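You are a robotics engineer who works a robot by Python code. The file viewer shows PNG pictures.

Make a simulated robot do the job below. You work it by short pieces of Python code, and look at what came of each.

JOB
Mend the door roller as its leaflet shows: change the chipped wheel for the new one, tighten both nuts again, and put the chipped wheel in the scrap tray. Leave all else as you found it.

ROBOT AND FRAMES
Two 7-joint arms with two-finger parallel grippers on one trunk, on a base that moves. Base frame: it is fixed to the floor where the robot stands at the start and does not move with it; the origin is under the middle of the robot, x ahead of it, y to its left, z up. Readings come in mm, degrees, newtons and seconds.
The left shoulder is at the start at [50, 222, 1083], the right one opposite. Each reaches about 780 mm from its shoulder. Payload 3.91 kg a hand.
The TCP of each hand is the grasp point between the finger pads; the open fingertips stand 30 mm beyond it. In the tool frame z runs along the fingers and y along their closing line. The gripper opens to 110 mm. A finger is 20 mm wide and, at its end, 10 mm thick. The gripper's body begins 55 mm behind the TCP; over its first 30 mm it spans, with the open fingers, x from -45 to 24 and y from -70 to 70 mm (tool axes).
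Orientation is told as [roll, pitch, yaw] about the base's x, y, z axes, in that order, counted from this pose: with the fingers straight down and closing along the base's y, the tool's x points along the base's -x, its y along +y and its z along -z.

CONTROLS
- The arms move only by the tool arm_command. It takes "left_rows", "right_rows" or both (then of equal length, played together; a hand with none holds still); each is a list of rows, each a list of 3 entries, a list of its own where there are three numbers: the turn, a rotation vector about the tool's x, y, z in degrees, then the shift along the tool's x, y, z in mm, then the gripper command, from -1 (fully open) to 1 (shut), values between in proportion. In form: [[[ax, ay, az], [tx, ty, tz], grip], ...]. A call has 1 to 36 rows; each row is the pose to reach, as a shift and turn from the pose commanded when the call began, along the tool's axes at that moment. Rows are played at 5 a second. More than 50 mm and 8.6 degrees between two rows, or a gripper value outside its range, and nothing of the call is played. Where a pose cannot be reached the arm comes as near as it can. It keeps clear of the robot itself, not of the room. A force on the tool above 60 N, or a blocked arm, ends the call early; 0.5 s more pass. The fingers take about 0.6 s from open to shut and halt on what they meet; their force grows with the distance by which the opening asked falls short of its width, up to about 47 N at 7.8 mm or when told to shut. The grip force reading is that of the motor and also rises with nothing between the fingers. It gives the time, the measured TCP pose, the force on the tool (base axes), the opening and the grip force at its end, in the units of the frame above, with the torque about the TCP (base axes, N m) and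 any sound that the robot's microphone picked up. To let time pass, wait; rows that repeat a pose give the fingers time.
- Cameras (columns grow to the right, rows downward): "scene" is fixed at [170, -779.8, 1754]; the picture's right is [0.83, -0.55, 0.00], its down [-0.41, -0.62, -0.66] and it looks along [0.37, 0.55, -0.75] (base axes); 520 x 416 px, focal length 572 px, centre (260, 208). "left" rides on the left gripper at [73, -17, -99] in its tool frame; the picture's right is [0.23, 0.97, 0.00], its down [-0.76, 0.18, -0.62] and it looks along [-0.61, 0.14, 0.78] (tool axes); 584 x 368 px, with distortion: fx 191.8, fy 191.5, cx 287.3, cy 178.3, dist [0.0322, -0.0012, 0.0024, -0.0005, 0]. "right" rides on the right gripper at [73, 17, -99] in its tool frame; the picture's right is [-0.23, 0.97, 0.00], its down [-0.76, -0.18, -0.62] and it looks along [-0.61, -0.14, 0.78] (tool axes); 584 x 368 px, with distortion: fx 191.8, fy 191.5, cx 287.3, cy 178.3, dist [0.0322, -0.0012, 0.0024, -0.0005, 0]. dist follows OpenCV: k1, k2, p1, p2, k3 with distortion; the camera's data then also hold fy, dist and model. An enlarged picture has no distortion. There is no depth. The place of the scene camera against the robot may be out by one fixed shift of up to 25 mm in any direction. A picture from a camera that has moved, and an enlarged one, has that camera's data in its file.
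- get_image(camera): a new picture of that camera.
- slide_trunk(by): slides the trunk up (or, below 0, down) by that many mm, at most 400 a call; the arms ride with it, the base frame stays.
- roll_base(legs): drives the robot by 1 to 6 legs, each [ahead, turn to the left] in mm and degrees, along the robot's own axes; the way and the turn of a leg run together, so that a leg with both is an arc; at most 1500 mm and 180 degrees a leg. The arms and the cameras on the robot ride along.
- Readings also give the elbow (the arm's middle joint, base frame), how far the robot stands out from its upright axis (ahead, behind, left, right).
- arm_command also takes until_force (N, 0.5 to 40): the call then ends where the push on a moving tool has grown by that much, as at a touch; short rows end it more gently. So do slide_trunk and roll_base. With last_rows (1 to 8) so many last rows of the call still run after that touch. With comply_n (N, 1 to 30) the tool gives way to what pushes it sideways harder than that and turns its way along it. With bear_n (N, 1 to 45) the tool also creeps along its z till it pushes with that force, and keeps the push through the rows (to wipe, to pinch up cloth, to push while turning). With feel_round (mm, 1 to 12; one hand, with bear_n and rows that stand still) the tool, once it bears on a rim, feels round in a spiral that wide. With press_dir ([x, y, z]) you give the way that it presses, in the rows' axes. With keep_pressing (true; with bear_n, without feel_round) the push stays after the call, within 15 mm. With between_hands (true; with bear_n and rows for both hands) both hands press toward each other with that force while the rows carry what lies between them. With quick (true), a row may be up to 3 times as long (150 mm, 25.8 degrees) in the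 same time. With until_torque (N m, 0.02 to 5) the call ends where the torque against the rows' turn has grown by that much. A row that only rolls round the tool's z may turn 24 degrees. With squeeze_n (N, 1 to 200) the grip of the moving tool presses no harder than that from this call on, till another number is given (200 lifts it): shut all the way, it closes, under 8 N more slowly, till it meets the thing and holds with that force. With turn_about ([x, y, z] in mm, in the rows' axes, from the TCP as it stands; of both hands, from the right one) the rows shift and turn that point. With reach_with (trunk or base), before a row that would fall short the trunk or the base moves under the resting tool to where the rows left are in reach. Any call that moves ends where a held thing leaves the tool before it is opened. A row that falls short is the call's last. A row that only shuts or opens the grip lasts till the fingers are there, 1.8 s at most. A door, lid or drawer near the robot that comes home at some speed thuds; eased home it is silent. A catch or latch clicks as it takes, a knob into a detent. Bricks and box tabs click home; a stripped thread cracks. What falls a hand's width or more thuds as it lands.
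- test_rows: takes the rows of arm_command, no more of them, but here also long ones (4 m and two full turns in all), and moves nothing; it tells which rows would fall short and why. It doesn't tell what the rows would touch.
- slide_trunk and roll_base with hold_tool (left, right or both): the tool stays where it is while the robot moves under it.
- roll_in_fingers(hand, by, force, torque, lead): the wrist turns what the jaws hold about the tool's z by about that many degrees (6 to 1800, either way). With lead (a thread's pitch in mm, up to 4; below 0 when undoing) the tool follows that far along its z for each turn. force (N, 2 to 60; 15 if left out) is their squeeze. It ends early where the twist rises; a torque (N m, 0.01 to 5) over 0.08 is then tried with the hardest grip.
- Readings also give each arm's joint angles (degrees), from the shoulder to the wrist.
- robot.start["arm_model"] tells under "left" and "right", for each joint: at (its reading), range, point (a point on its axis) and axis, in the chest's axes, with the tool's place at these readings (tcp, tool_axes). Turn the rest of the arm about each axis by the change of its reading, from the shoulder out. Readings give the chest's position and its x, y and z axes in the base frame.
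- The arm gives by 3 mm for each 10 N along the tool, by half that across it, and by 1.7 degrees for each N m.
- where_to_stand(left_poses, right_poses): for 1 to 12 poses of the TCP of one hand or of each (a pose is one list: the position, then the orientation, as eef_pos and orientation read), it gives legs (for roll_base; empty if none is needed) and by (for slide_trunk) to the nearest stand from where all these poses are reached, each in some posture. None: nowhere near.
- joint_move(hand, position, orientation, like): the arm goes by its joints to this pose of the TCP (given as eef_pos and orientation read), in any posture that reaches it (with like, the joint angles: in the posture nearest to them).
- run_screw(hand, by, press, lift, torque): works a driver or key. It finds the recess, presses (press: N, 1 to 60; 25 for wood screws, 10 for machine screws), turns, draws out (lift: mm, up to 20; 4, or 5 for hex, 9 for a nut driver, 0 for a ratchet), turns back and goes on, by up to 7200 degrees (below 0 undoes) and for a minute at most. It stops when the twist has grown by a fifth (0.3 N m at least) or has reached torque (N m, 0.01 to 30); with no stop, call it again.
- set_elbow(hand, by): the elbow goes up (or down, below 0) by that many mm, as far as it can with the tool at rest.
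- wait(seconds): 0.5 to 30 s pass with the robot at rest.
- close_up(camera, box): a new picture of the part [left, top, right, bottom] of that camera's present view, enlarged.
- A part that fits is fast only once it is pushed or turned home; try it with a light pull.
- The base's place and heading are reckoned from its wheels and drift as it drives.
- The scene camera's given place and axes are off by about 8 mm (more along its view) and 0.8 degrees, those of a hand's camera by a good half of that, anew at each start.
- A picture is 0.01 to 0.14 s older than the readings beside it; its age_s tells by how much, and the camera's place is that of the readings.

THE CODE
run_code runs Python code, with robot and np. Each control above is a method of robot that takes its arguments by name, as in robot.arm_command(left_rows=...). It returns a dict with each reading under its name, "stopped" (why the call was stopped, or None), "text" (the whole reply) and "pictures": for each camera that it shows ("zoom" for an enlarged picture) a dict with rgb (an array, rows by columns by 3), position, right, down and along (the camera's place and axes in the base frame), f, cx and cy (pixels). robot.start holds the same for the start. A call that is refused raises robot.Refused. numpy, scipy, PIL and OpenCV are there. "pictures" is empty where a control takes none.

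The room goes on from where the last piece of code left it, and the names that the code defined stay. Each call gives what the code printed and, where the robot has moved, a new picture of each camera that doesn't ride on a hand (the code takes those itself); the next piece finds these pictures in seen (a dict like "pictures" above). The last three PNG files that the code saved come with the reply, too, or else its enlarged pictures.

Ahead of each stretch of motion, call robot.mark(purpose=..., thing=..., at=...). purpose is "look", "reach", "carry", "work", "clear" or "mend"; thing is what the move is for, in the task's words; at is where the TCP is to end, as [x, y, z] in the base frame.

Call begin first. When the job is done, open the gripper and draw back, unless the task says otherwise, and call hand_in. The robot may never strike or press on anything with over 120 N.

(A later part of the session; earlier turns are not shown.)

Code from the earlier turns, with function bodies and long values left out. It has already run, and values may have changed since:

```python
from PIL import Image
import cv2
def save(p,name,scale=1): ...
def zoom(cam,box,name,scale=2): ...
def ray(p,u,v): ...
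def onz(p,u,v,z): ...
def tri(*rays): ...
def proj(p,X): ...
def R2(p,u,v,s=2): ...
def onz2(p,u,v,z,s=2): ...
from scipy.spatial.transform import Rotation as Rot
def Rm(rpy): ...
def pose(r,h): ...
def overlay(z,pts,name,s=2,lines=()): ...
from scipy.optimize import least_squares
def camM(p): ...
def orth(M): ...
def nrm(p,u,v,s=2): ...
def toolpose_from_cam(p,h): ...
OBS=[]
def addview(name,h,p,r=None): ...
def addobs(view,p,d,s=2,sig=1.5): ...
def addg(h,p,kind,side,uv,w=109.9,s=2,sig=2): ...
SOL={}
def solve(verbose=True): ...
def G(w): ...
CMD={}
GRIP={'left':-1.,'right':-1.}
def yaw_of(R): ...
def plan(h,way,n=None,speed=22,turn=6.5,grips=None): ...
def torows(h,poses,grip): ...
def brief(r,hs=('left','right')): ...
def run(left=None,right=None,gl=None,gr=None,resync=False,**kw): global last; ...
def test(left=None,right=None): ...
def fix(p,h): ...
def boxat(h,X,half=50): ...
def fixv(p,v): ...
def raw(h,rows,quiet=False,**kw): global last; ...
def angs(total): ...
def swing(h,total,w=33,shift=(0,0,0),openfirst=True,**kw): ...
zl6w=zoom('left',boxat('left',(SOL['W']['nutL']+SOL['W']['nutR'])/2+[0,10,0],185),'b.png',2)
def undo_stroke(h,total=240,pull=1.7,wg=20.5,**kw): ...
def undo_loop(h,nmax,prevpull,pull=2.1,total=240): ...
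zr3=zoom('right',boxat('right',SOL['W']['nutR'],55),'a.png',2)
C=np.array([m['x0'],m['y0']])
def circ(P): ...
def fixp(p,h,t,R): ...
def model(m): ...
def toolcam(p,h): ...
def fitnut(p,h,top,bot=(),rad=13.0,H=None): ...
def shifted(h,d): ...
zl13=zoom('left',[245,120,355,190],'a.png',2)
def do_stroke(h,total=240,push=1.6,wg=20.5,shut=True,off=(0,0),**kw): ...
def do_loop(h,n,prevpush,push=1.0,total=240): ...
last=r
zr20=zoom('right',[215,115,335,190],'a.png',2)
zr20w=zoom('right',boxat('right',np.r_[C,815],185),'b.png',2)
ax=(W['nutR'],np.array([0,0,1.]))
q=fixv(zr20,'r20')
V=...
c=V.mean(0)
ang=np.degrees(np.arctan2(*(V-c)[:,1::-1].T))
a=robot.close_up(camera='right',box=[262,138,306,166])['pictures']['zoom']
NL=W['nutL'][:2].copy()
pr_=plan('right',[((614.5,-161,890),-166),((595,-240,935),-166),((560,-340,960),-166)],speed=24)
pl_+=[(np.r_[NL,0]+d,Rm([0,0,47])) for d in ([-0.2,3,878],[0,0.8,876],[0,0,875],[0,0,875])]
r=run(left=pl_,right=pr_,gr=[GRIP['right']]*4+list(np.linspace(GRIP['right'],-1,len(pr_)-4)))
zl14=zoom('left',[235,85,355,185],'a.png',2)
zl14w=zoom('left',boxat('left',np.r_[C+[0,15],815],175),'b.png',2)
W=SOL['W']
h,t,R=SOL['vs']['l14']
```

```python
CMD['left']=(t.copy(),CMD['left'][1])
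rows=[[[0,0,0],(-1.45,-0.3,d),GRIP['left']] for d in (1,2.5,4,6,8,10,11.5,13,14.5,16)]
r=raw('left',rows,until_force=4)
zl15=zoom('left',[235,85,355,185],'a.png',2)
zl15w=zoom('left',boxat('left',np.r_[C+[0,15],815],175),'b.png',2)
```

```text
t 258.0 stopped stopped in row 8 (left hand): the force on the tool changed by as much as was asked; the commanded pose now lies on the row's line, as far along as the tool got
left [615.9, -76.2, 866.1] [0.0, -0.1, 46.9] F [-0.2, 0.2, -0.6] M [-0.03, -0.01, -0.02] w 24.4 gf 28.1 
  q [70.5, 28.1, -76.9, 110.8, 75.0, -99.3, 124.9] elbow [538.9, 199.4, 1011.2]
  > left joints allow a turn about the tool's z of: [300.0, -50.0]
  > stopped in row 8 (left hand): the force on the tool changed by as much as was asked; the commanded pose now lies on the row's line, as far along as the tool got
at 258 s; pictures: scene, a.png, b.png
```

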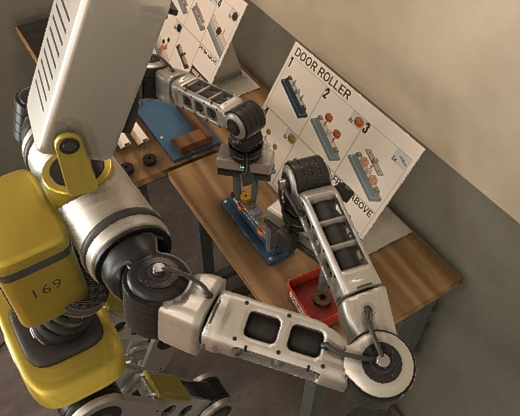

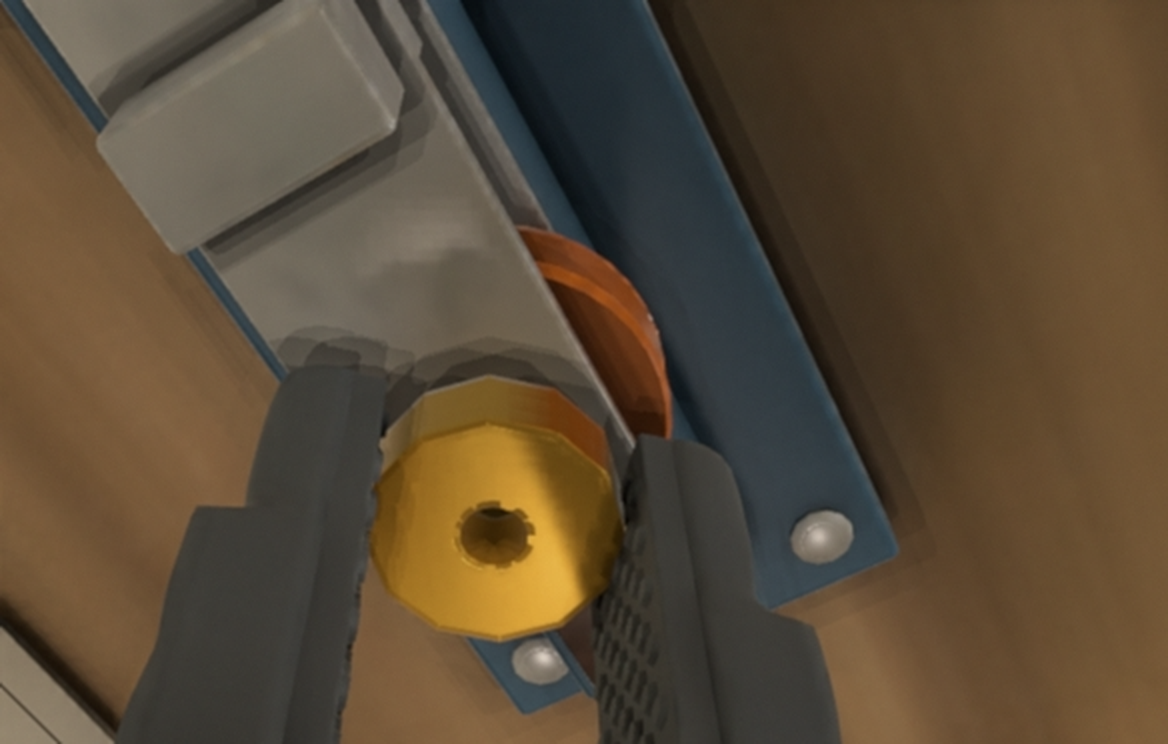

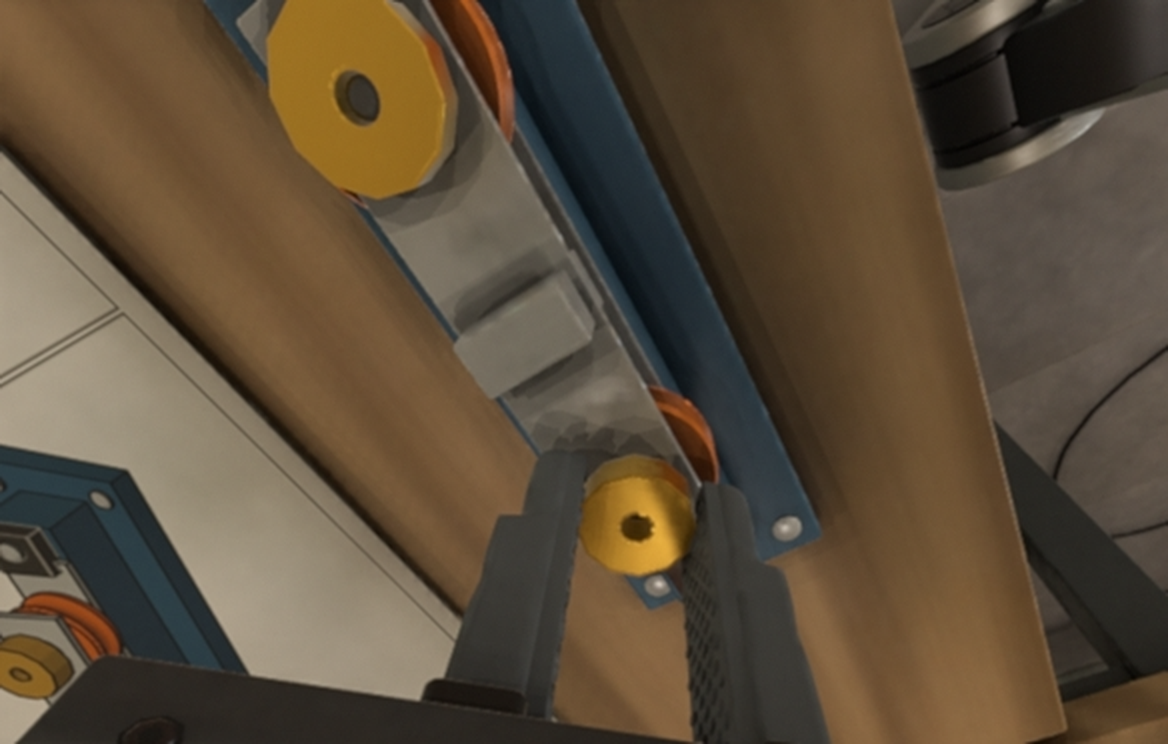

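```python
addview('l15','left',zl15,last)
addobs('l15',zl15,{'screwFL':(822,537),'baseFL':(899,550),'baseBL':(526,714),'screwBL':(541,660)},sig=2.5)
addobs('l15',zl15,{'blockBR':(95,141),'blockBL':(175,255)},sig=4)
addobs('l15',zl15w,{'nutR':(357,97),'lowplateBR':(235,22),'screwFL':(787,528)})
solve(False); W=SOL['W']
h,t,R=SOL['vs']['l15']; e=R.T@(W['tipL']-t); nt=tri(R2(fixv(zl15,'l15'),495,535),(W['nutL'],np.array([0,0,1.])))
print('tool',t,'tip in tool',e,'nut top',nt,'seat',W['nutL'][2])
CMD['left']=(t.copy(),CMD['left'][1])
if nt[0][2]<846.5:
    robot.mark(purpose='work',thing='left nut',at=[float(NL[0]),float(NL[1]),860])
    ec=np.array([0.85,0,0])
    rows=[[[0,0,0],(0,0,1.8),GRIP['left']]]+[[[0,0,a],(0,0,1.8),GRIP['left']] for a in angs(240)]
    try:
        r=raw('left',rows,turn_about=[float(a) for a in ec],until_torque=0.25)
        used='about'
    except robot.Refused as ex:
        print('refused',ex); used=None
zl16=zoom('left',[240,115,360,190],'a.png',2)
zl16w=zoom('left',boxat('left',np.r_[C,815],185),'b.png',2)
```

```text
tool [616.07 -76.35 866.47] tip in tool [ 0.23 -0.06 28.44] nut top (array([615.86, -76.57, 845.57]), [0.13431031858131132, 0.13431031858136558]) seat 840.6642754918167
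t 260.7 stopped None
left [615.3, -75.9, 863.9] [-0.1, 0.0, 166.9] F [0.8, -0.2, 3.2] M [0.04, 0.06, 0.03] w 24.4 gf 27.8 
  q [81.6, 29.3, -89.7, 110.9, 81.7, -89.1, -112.8] elbow [547.9, 204.5, 1062.8]
  > left joints allow a turn about the tool's z of: [60.0, -290.0]
at 261 s; pictures: scene, a.png, b.png
```

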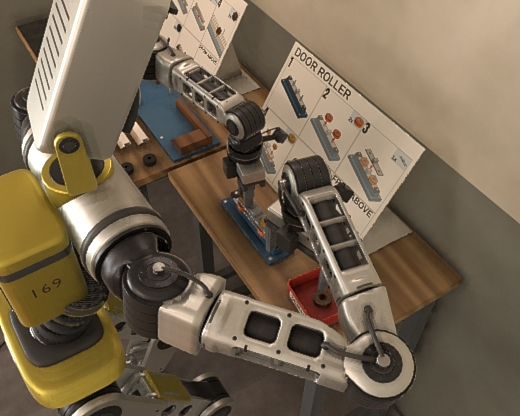

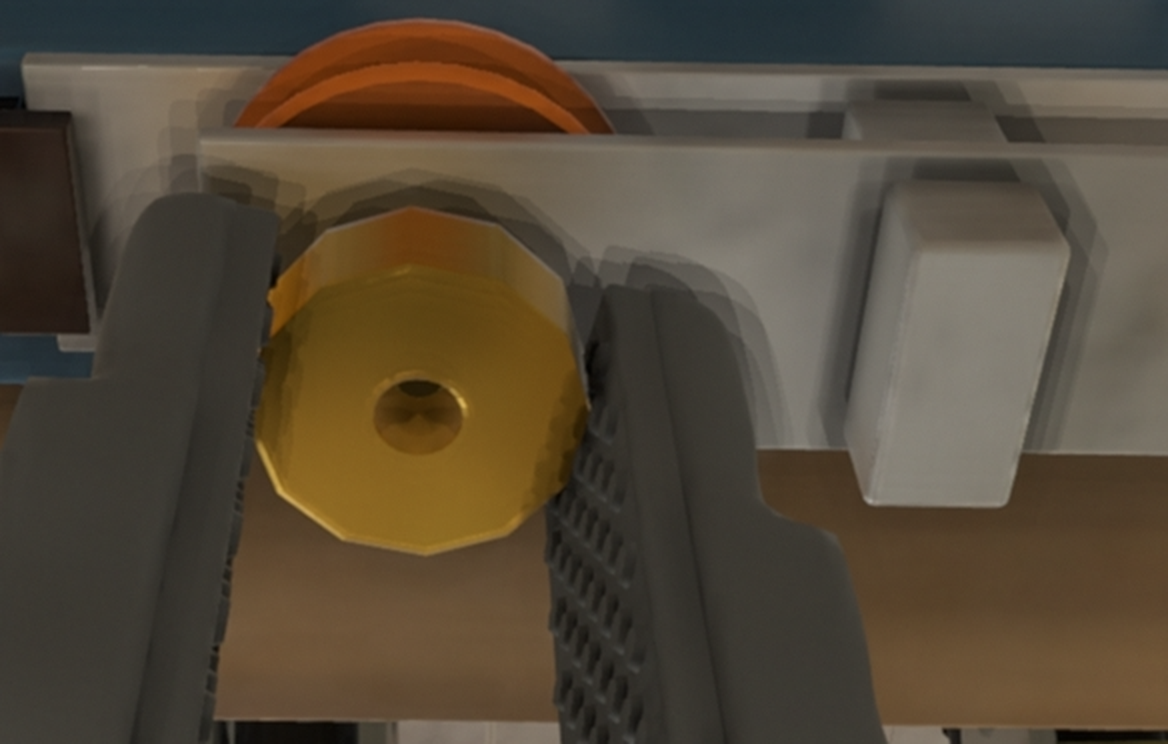

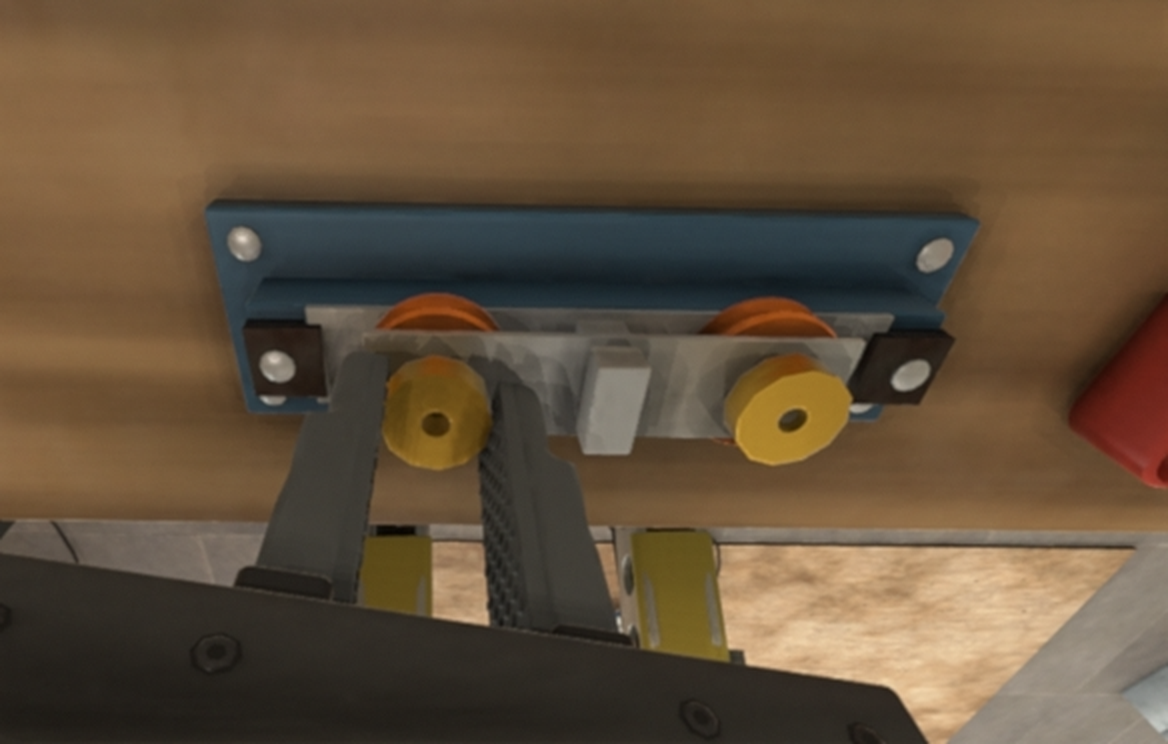

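```python
addview('l16','left',zl16,last)
addobs('l16',zl16,{'lowplateBL':(22,60),'lowplateFL':(58,351)},sig=3)
addobs('l16',zl16w,{'screwBR':(935,254),'screwBL':(244,243),'clampL':(277,366),'clampR':(910,374),'baseBL':(205,208),'baseBR':(980,223),'baseFL':(249,412),'lowplateBR':(894,317),'lowplateBL':(305,307)})
solve(False); W=SOL['W']
h,t,R=SOL['vs']['l16']; e=R.T@(W['tipL']-t)
print('tool',t,'tip in tool',e,'nut top',tri(R2(fixv(zl16,'l16'),418,417),(W['nutL'],np.array([0,0,1.]))),'right nut',tri(R2(fixv(zl16w,'l16'),792,419),(W['nutR'],np.array([0,0,1.]))),'seat',W['nutL'][2])
```

```text
tool [615.36 -76.82 864.22] tip in tool [ 0.59 -0.35 26.29] nut top (array([616.  , -76.76, 844.19]), [0.20395448235876873, 0.2039544823587964]) right nut (array([ 615.16, -160.85,  839.73]), [0.05674039601017964, 0.05674039601020282]) seat 840.5650802009366
at 261 s; pictures: none, as the robot has not moved
```

```python
OBS[:]=[o for o in OBS if not (o[0] in ('l14','l15') and o[1]=='nutR')]
solve(False); W=SOL['W']
def pnp(h,pics,v0):
    _,t0,R0_=SOL['vs'][v0]
    def res(x):
        t=t0+x[:3]; R=Rot.from_rotvec(np.radians(x[3:])).as_matrix()@R0_; out=[]
        for p,d in pics:
            q=fixp(p,h,t,R)
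            for k,uv in d.items(): out+=list((proj(q,W[k])+.5)*2-.5-np.array(uv))
        return out+list(x[3:]/0.1)
    x=least_squares(res,np.zeros(6)).x
    return t0+x[:3],Rot.from_rotvec(np.radians(x[3:])).as_matrix()@R0_
axR=(W['nutR'],np.array([0,0,1.]))
t6,R6=pnp('left',[(zl6w,{'clampR':(933,322),'screwBR':(958,200),'screwBL':(257,190),'lowplateBR':(917,264),'lowplateBL':(319,256),'baseBL':(218,153),'baseBR':(1004,167),'baseFL':(263,362),'clampL':(290,314)})],'l6')
print('orig',tri(R2(fixp(zl6w,'left',t6,R6),815,371),axR))
t16,R16=pnp('left',[(zl16w,{'screwBR':(935,254),'screwBL':(244,243),'clampL':(277,366),'clampR':(910,374),'baseBL':(205,208),'baseBR':(980,223),'baseFL':(249,412),'lowplateBR':(894,317),'lowplateBL':(305,307)})],'l16')
print('now',tri(R2(fixp(zl16w,'left',t16,R16),792,419),axR))
def warp(p,h,t,R,z,x0=585,x1=650,y0=-215,y1=-125,k=8):
    q=fixp(p,h,t,R); xs=np.arange(x0,x1,1/k); ys=np.arange(y1,y0,-1/k); X,Y=np.meshgrid(xs,ys,indexing='ij')
    D=np.stack([X,Y,np.full_like(X,z)],-1)-q['position']; a=D@q['along']
    u=q['cx']+q['f']*(D@q['right'])/a; v=q['cy']+q['f']*(D@q['down'])/a
    return cv2.remap(np.ascontiguousarray(p['rgb']).astype(np.uint8),u.astype(np.float32),v.astype(np.float32),cv2.INTER_CUBIC)
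ims=[]
for zz in (840.6,811.2):
    A=warp(zl6w,'left',t6,R6,zz); B=warp(zl16w,'left',t16,R16,zz)
    ga=cv2.cvtColor(A,cv2.COLOR_RGB2GRAY); gb=cv2.cvtColor(B,cv2.COLOR_RGB2GRAY)
    ims.append(np.stack([ga,gb,gb],-1))
Image.fromarray(np.concatenate(ims,1)).save('a.png')
```

```text
orig (array([ 615.11, -160.6 ,  840.49]), [0.026215196163129555, 0.026215196163127556])
now (array([ 615.2 , -160.69,  839.77]), [0.10330847770072572, 0.10330847770086023])
at 261 s; pictures: a.png
```

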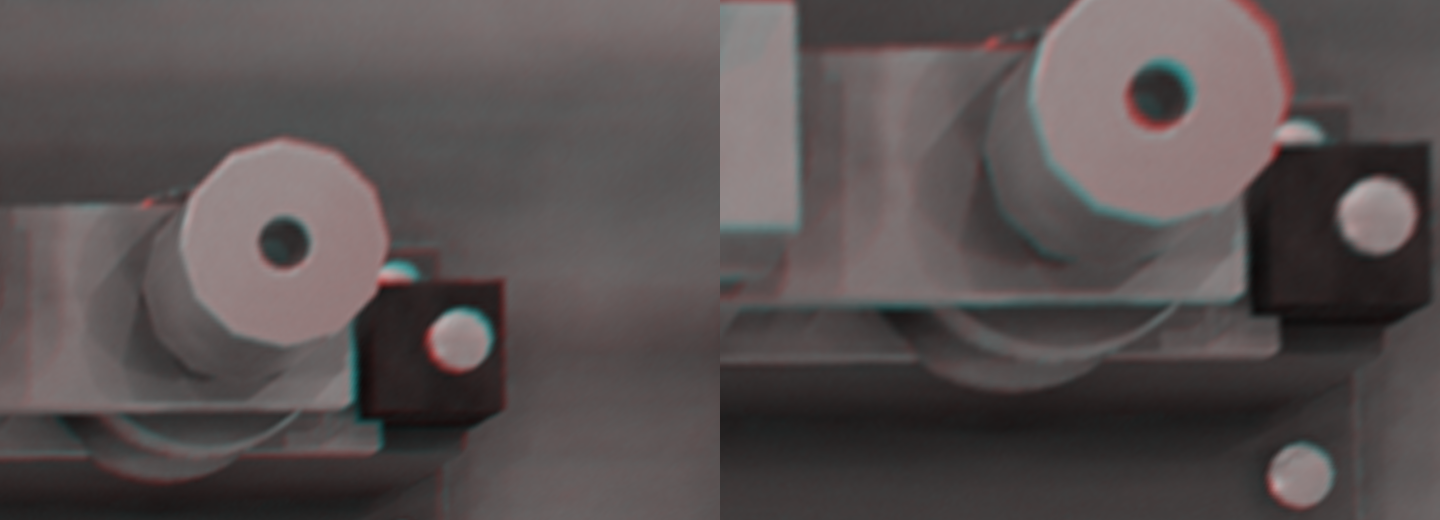

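```python
r=swing('left',-240,shift=(0.7,-0.15,-0.7),quiet=True)
r=do_stroke('left',240,1.0,until_torque=0.25)
if not r['stopped']: print(do_loop('left',4,1.0))
zl17=zoom('left',[240,115,360,190],'a.png',2)
zl17w=zoom('left',boxat('left',np.r_[C,815],185),'b.png',2)
```

```text
t 267.0 stopped None
left [614.9, -75.7, 863.4] [0.2, -0.1, 166.9] F [-0.2, -1.9, 3.6] M [-0.04, 0.0, -0.01] w 24.2 gf 23.2 
  q [82.2, 29.4, -90.6, 110.8, 82.2, -88.1, -112.9] elbow [546.2, 205.4, 1066.2]
  > left joints allow a turn about the tool's z of: [60.0, -290.0]
273.1 [616.0, -76.7, 863.6] [0.1, -0.2, 166.7] F [-1.0, -2.6, 0.9] M [-0.04, -0.04, 0.01] 24.4 1065.0 None []
279.4 [616.1, -76.9, 862.1] [0.2, -0.1, 166.8] F [2.7, -1.6, 0.6] M [0.04, -0.03, 0.02] 24.4 1063.6 None []
285.8 [616.0, -76.9, 861.6] [0.1, 0.1, 166.9] F [0.5, -0.2, 4.3] M [-0.01, 0.04, 0.02] 24.4 1066.5 None []
292.5 [615.9, -77.4, 861.2] [0.1, 0.0, 166.9] F [0.2, -0.1, 0.8] M [0.0, 0.04, 0.02] 24.5 1065.6 None []
True
at 293 s; pictures: scene, a.png, b.png
```

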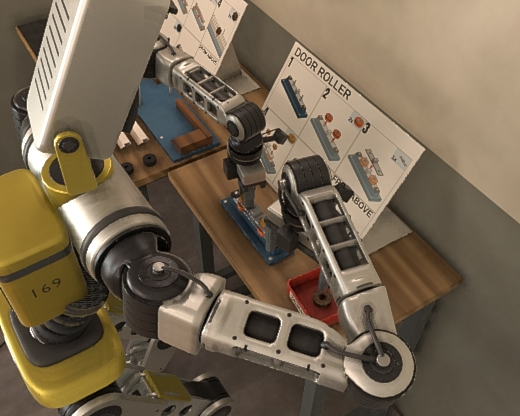

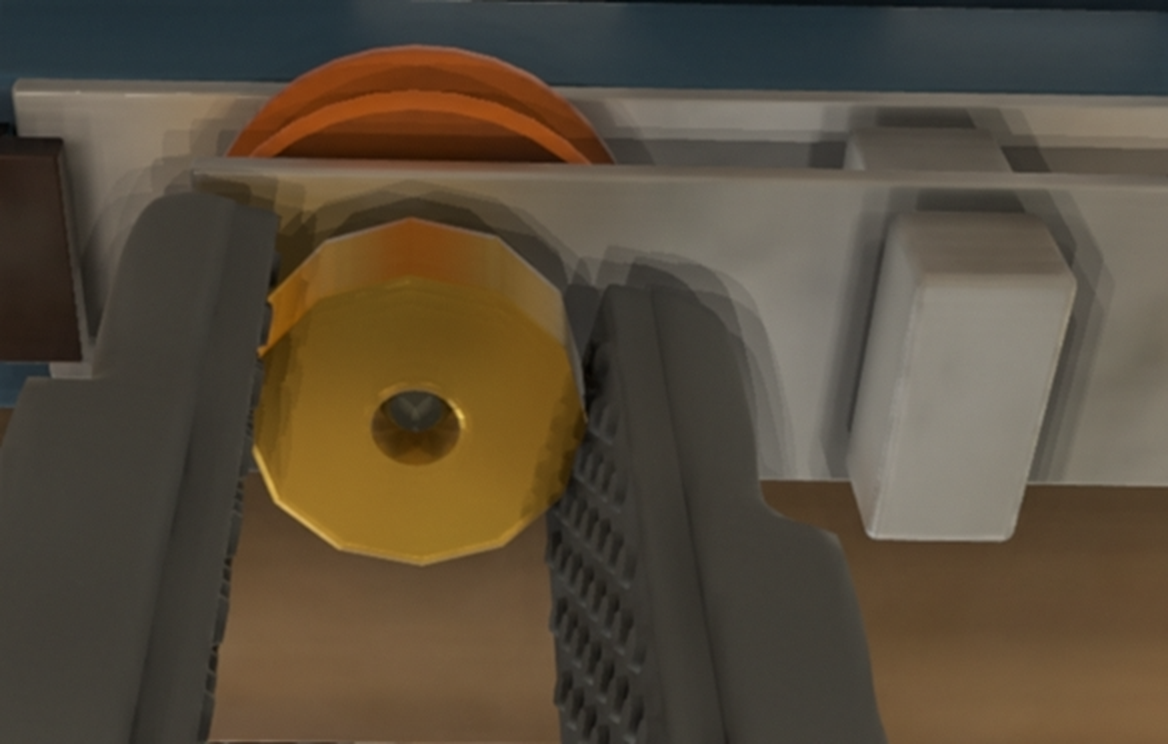

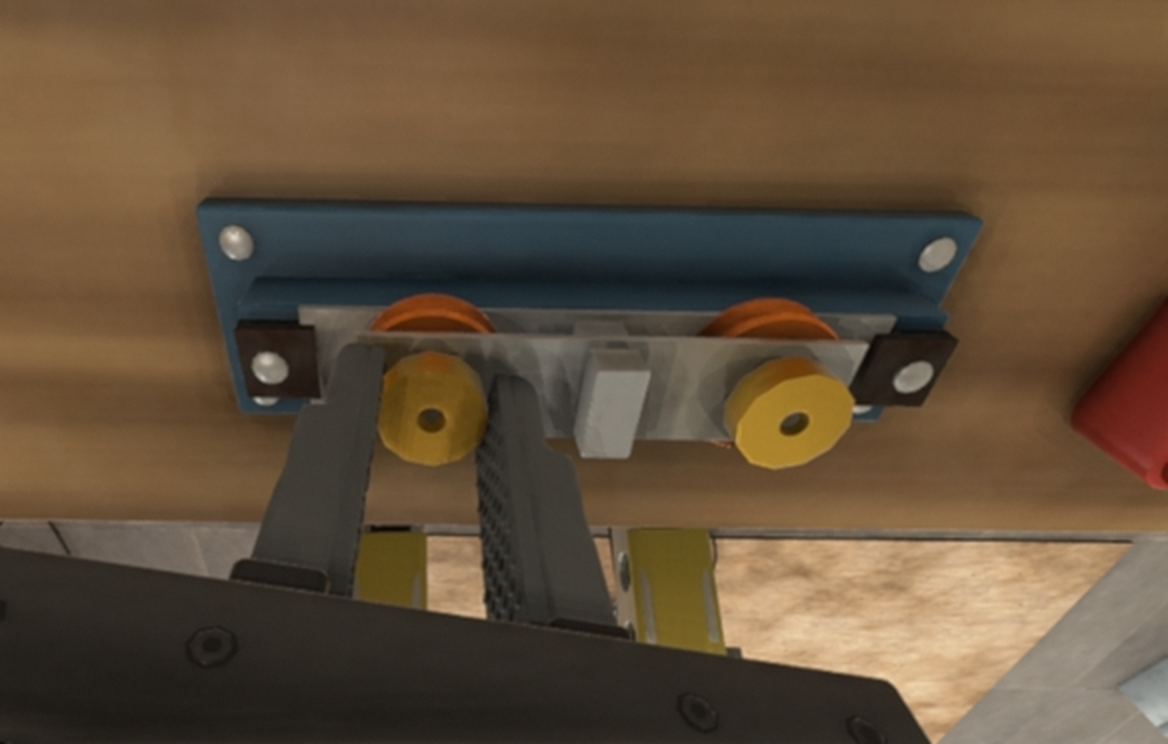

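```python
r=swing('left',-150,shift=(0,0,-0.4),quiet=True)
r=robot.roll_in_fingers(hand='left',by=540,force=15,torque=0.35,lead=1.0); last=r; brief(r,['left'])
CMD['left']=pose(r,'left'); GRIP['left']=G(r['left_gripper_width'])
zl18=zoom('left',[240,115,360,190],'a.png',2)
zl18w=zoom('left',boxat('left',np.r_[C,815],185),'b.png',2)
```

```text
t 334.4 stopped the twist at the wrist rose to the torque asked for
left [617.0, -78.1, 859.0] [-0.1, 0.2, -86.0] F [-0.6, -0.4, 0.6] M [0.01, 0.01, 0.03] w 39.2 gf 0.0 
  q [69.4, 27.9, -77.4, 110.4, 73.8, -98.7, -8.2] elbow [538.6, 196.6, 1011.6]
  > left_mean force: [-0.06, 0.1, 0.41]
  > right_mean force: [-0.23, 0.3, 0.06]
  > fingers rolled: 183.0
  > strokes: 6
  > stopped: the twist at the wrist rose to the torque asked for
at 334 s; pictures: scene, a.png, b.png
```

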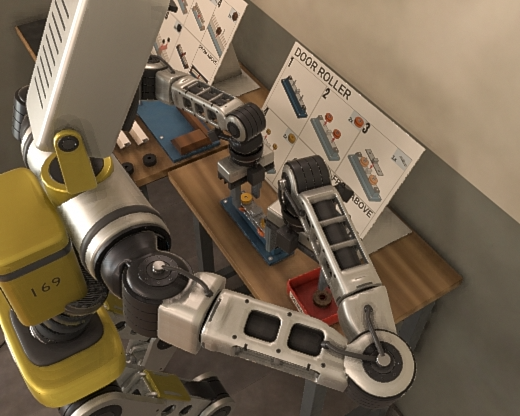

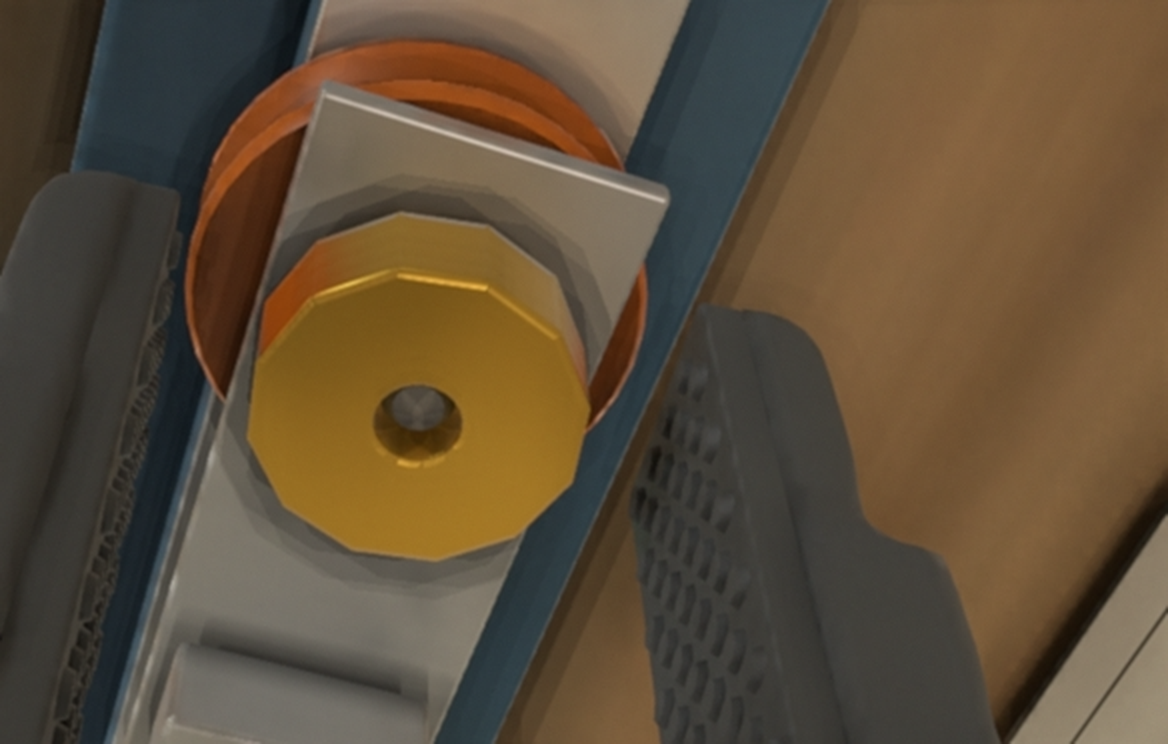

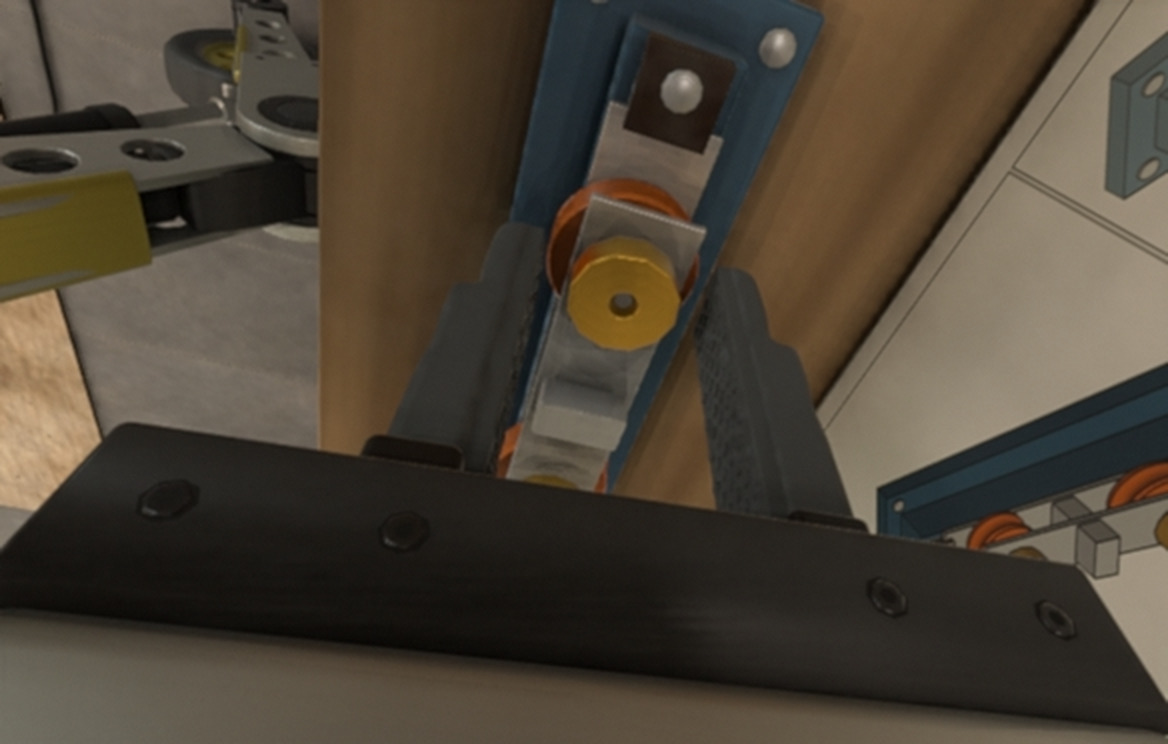

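```python
addview('l18','left',zl18,last)
addobs('l18',zl18w,{'screwBL':(777,48),'clampL':(681,91),'baseBL':(825,13),'lowplateBL':(724,139),'lowplateFL':(610,101)})
addobs('l18',zl18,{'plateFL':(324,92),'plateBL':(670,201)},sig=6)
solve(False); W=SOL['W']; ax=(W['nutL'],np.array([0,0,1.])); q=fixv(zl18,'l18')
print('nut top',tri(R2(q,418,425),ax),'tip',tri(R2(q,418,408),ax),'orig',W['nutL'][2],W['tipL'][2])
V=np.array([onz2(q,u,v,840.5) for u,v in [(247,436),(282,505),(351,551),(437,562),(517,536),(572,479),(591,409),(561,337),(488,283),(398,269),(311,299),(257,362)]])
c=V.mean(0); ang=np.degrees(np.arctan2(*(V-c)[:,1::-1].T)); print(c,'vertex angle',np.degrees(np.angle(np.exp(12j*np.radians(ang)).mean()))/12)
z=robot.get_image(camera='right')['pictures']['right']; save(z,'a.png',2)
```

```text
nut top (array([616.09, -76.51, 840.09]), [0.03632777951243741, 0.03632777951252521]) tip (array([616.08, -76.51, 837.7 ]), [0.020247258810546353, 0.020247258810458336]) orig 840.5453402822636 838.0564880282745
[616.  -76.1 840.5] vertex angle -7.132960074425477
at 334 s; pictures: a.png
```

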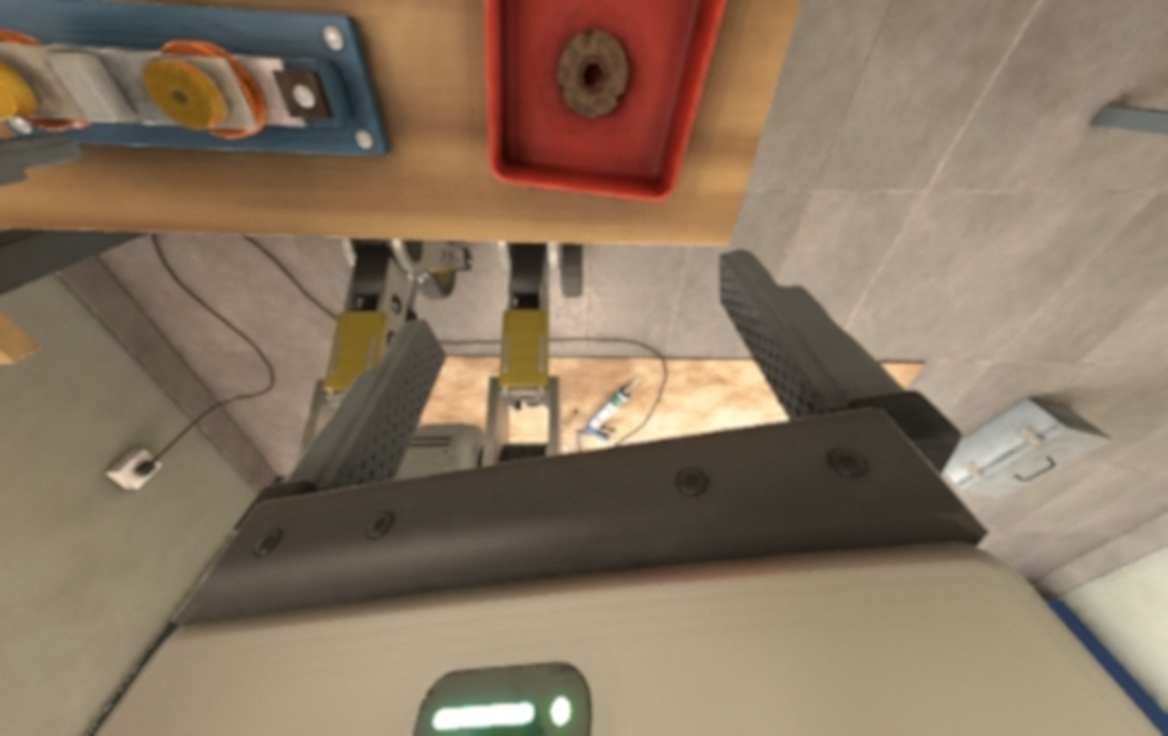

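```python
robot.mark(purpose='clear',thing='door roller',at=[560,20,960])
p=CMD['left'][0]
pl_=plan('left',[((p[0],p[1],890),-84),((595,-40,930),-66),((560,20,960),-45)],speed=22)
print(test(left=pl_))
r=run(left=pl_,gl=[GRIP['left']]*3+list(np.linspace(GRIP['left'],-1,len(pl_)-3)))
z=robot.get_image(camera='left')['pictures']['left']; save(z,'a.png',2)
z=zoom('left',boxat('left',np.r_[C,820],75),'b.png',2)
z=zoom('scene',[160,30,470,380],'c.png',2)
```

```text
every row is in reach
t 336.9 stopped None
left [557.9, 19.8, 960.9] [0.1, -0.4, -45.2] F [0.0, 0.1, 0.3] M [-0.01, 0.02, 0.02] w 110.2 gf 0.0 
  q [81.8, 50.1, -70.3, 130.6, 94.4, -103.3, 33.5] elbow [481.8, 291.6, 1082.7]
  > left joints allow a turn about the tool's z of: [200.0, -140.0]
at 337 s; pictures: scene, a.png, b.png, c.png
```

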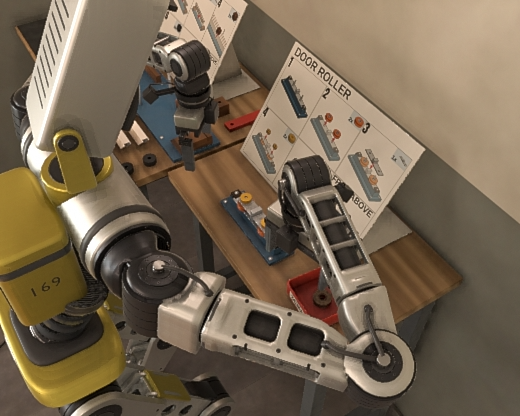

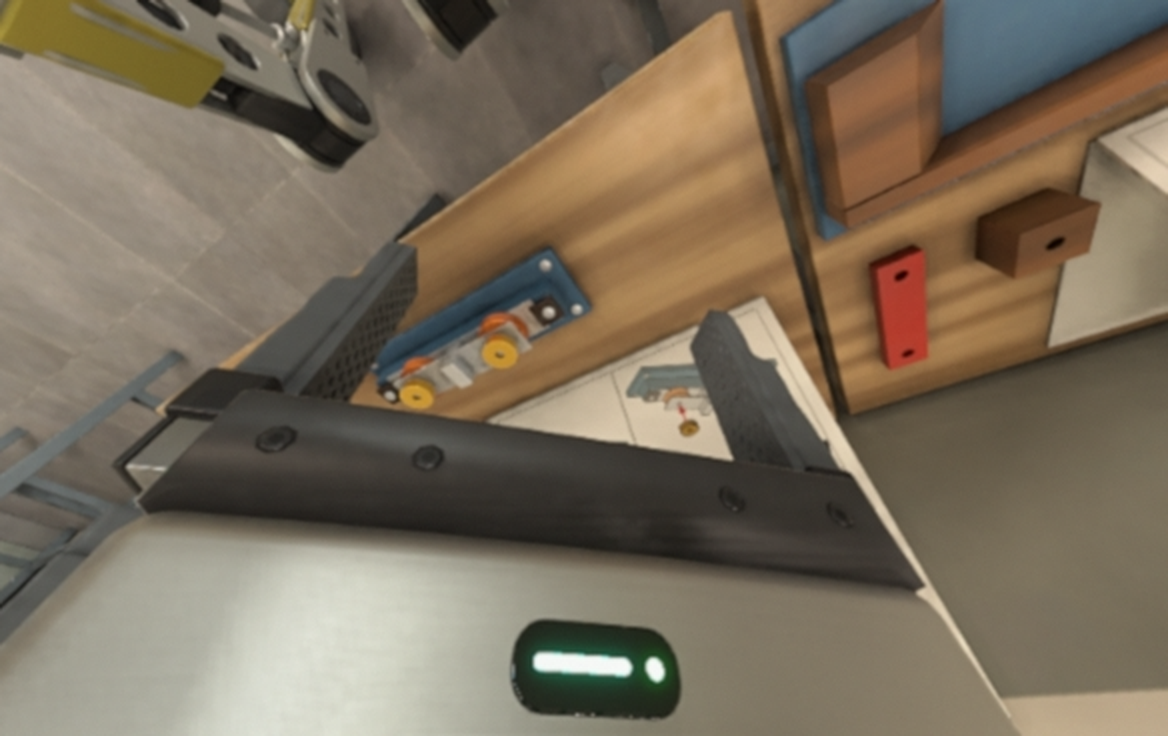

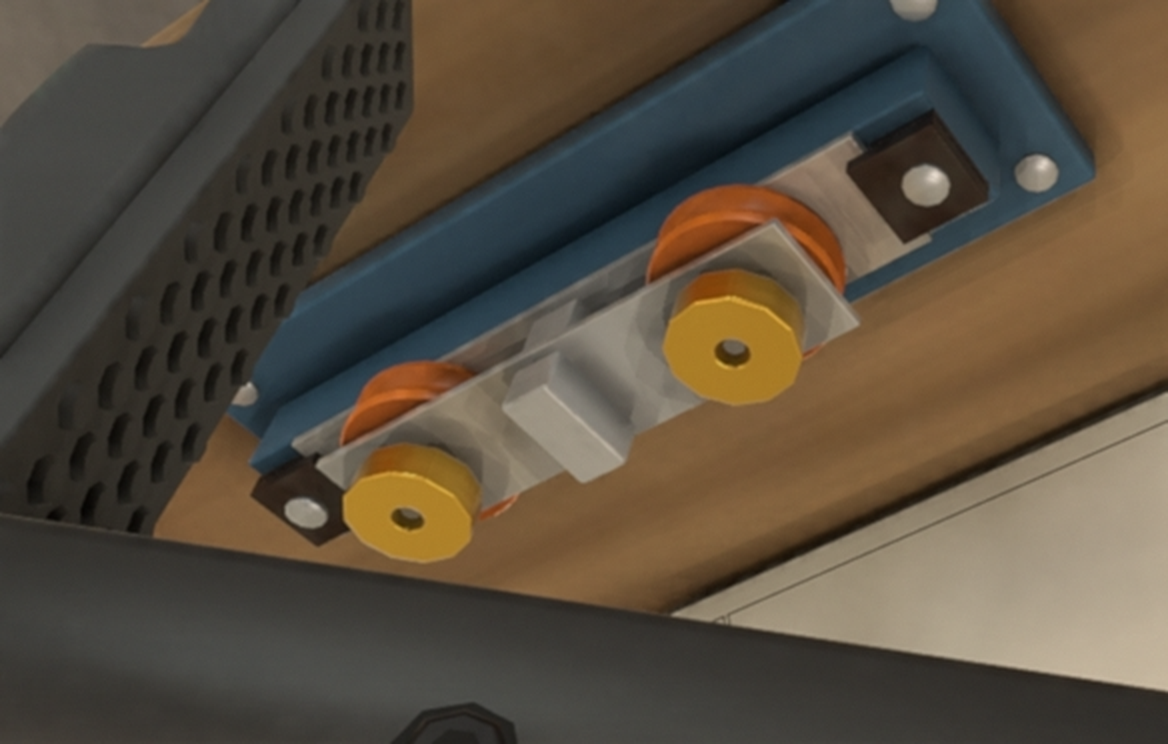

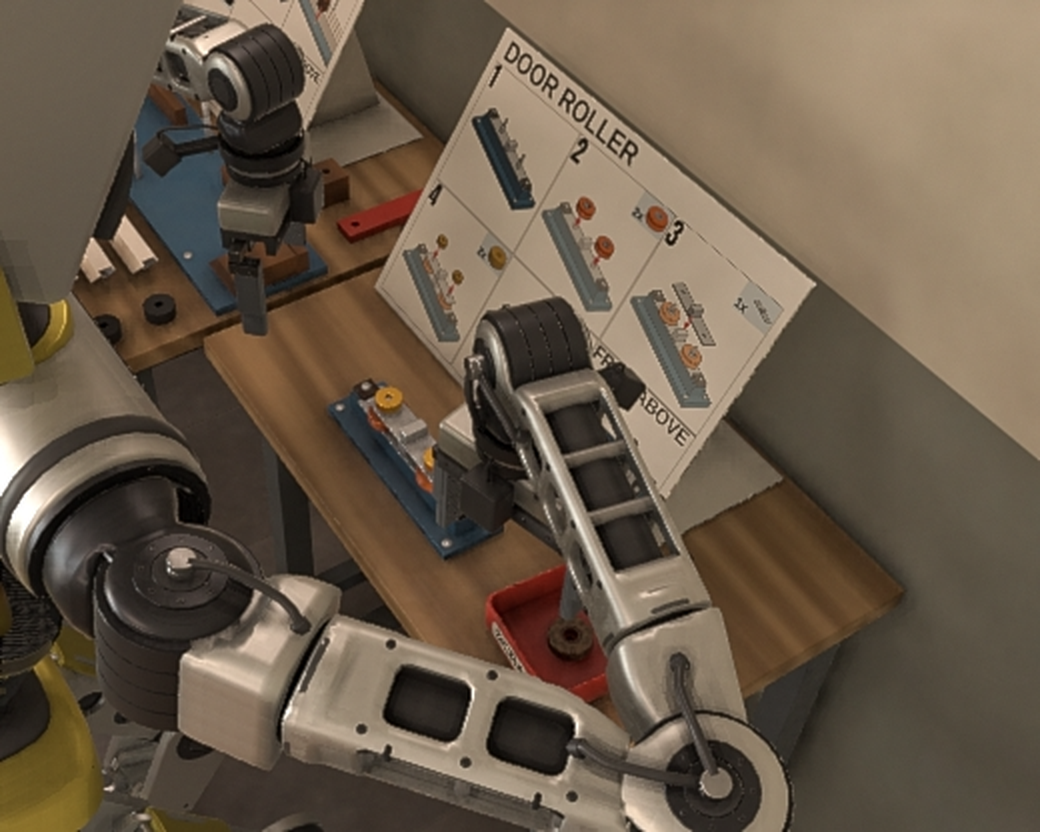

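Request:
hand_in()

```text
Handed in.
```

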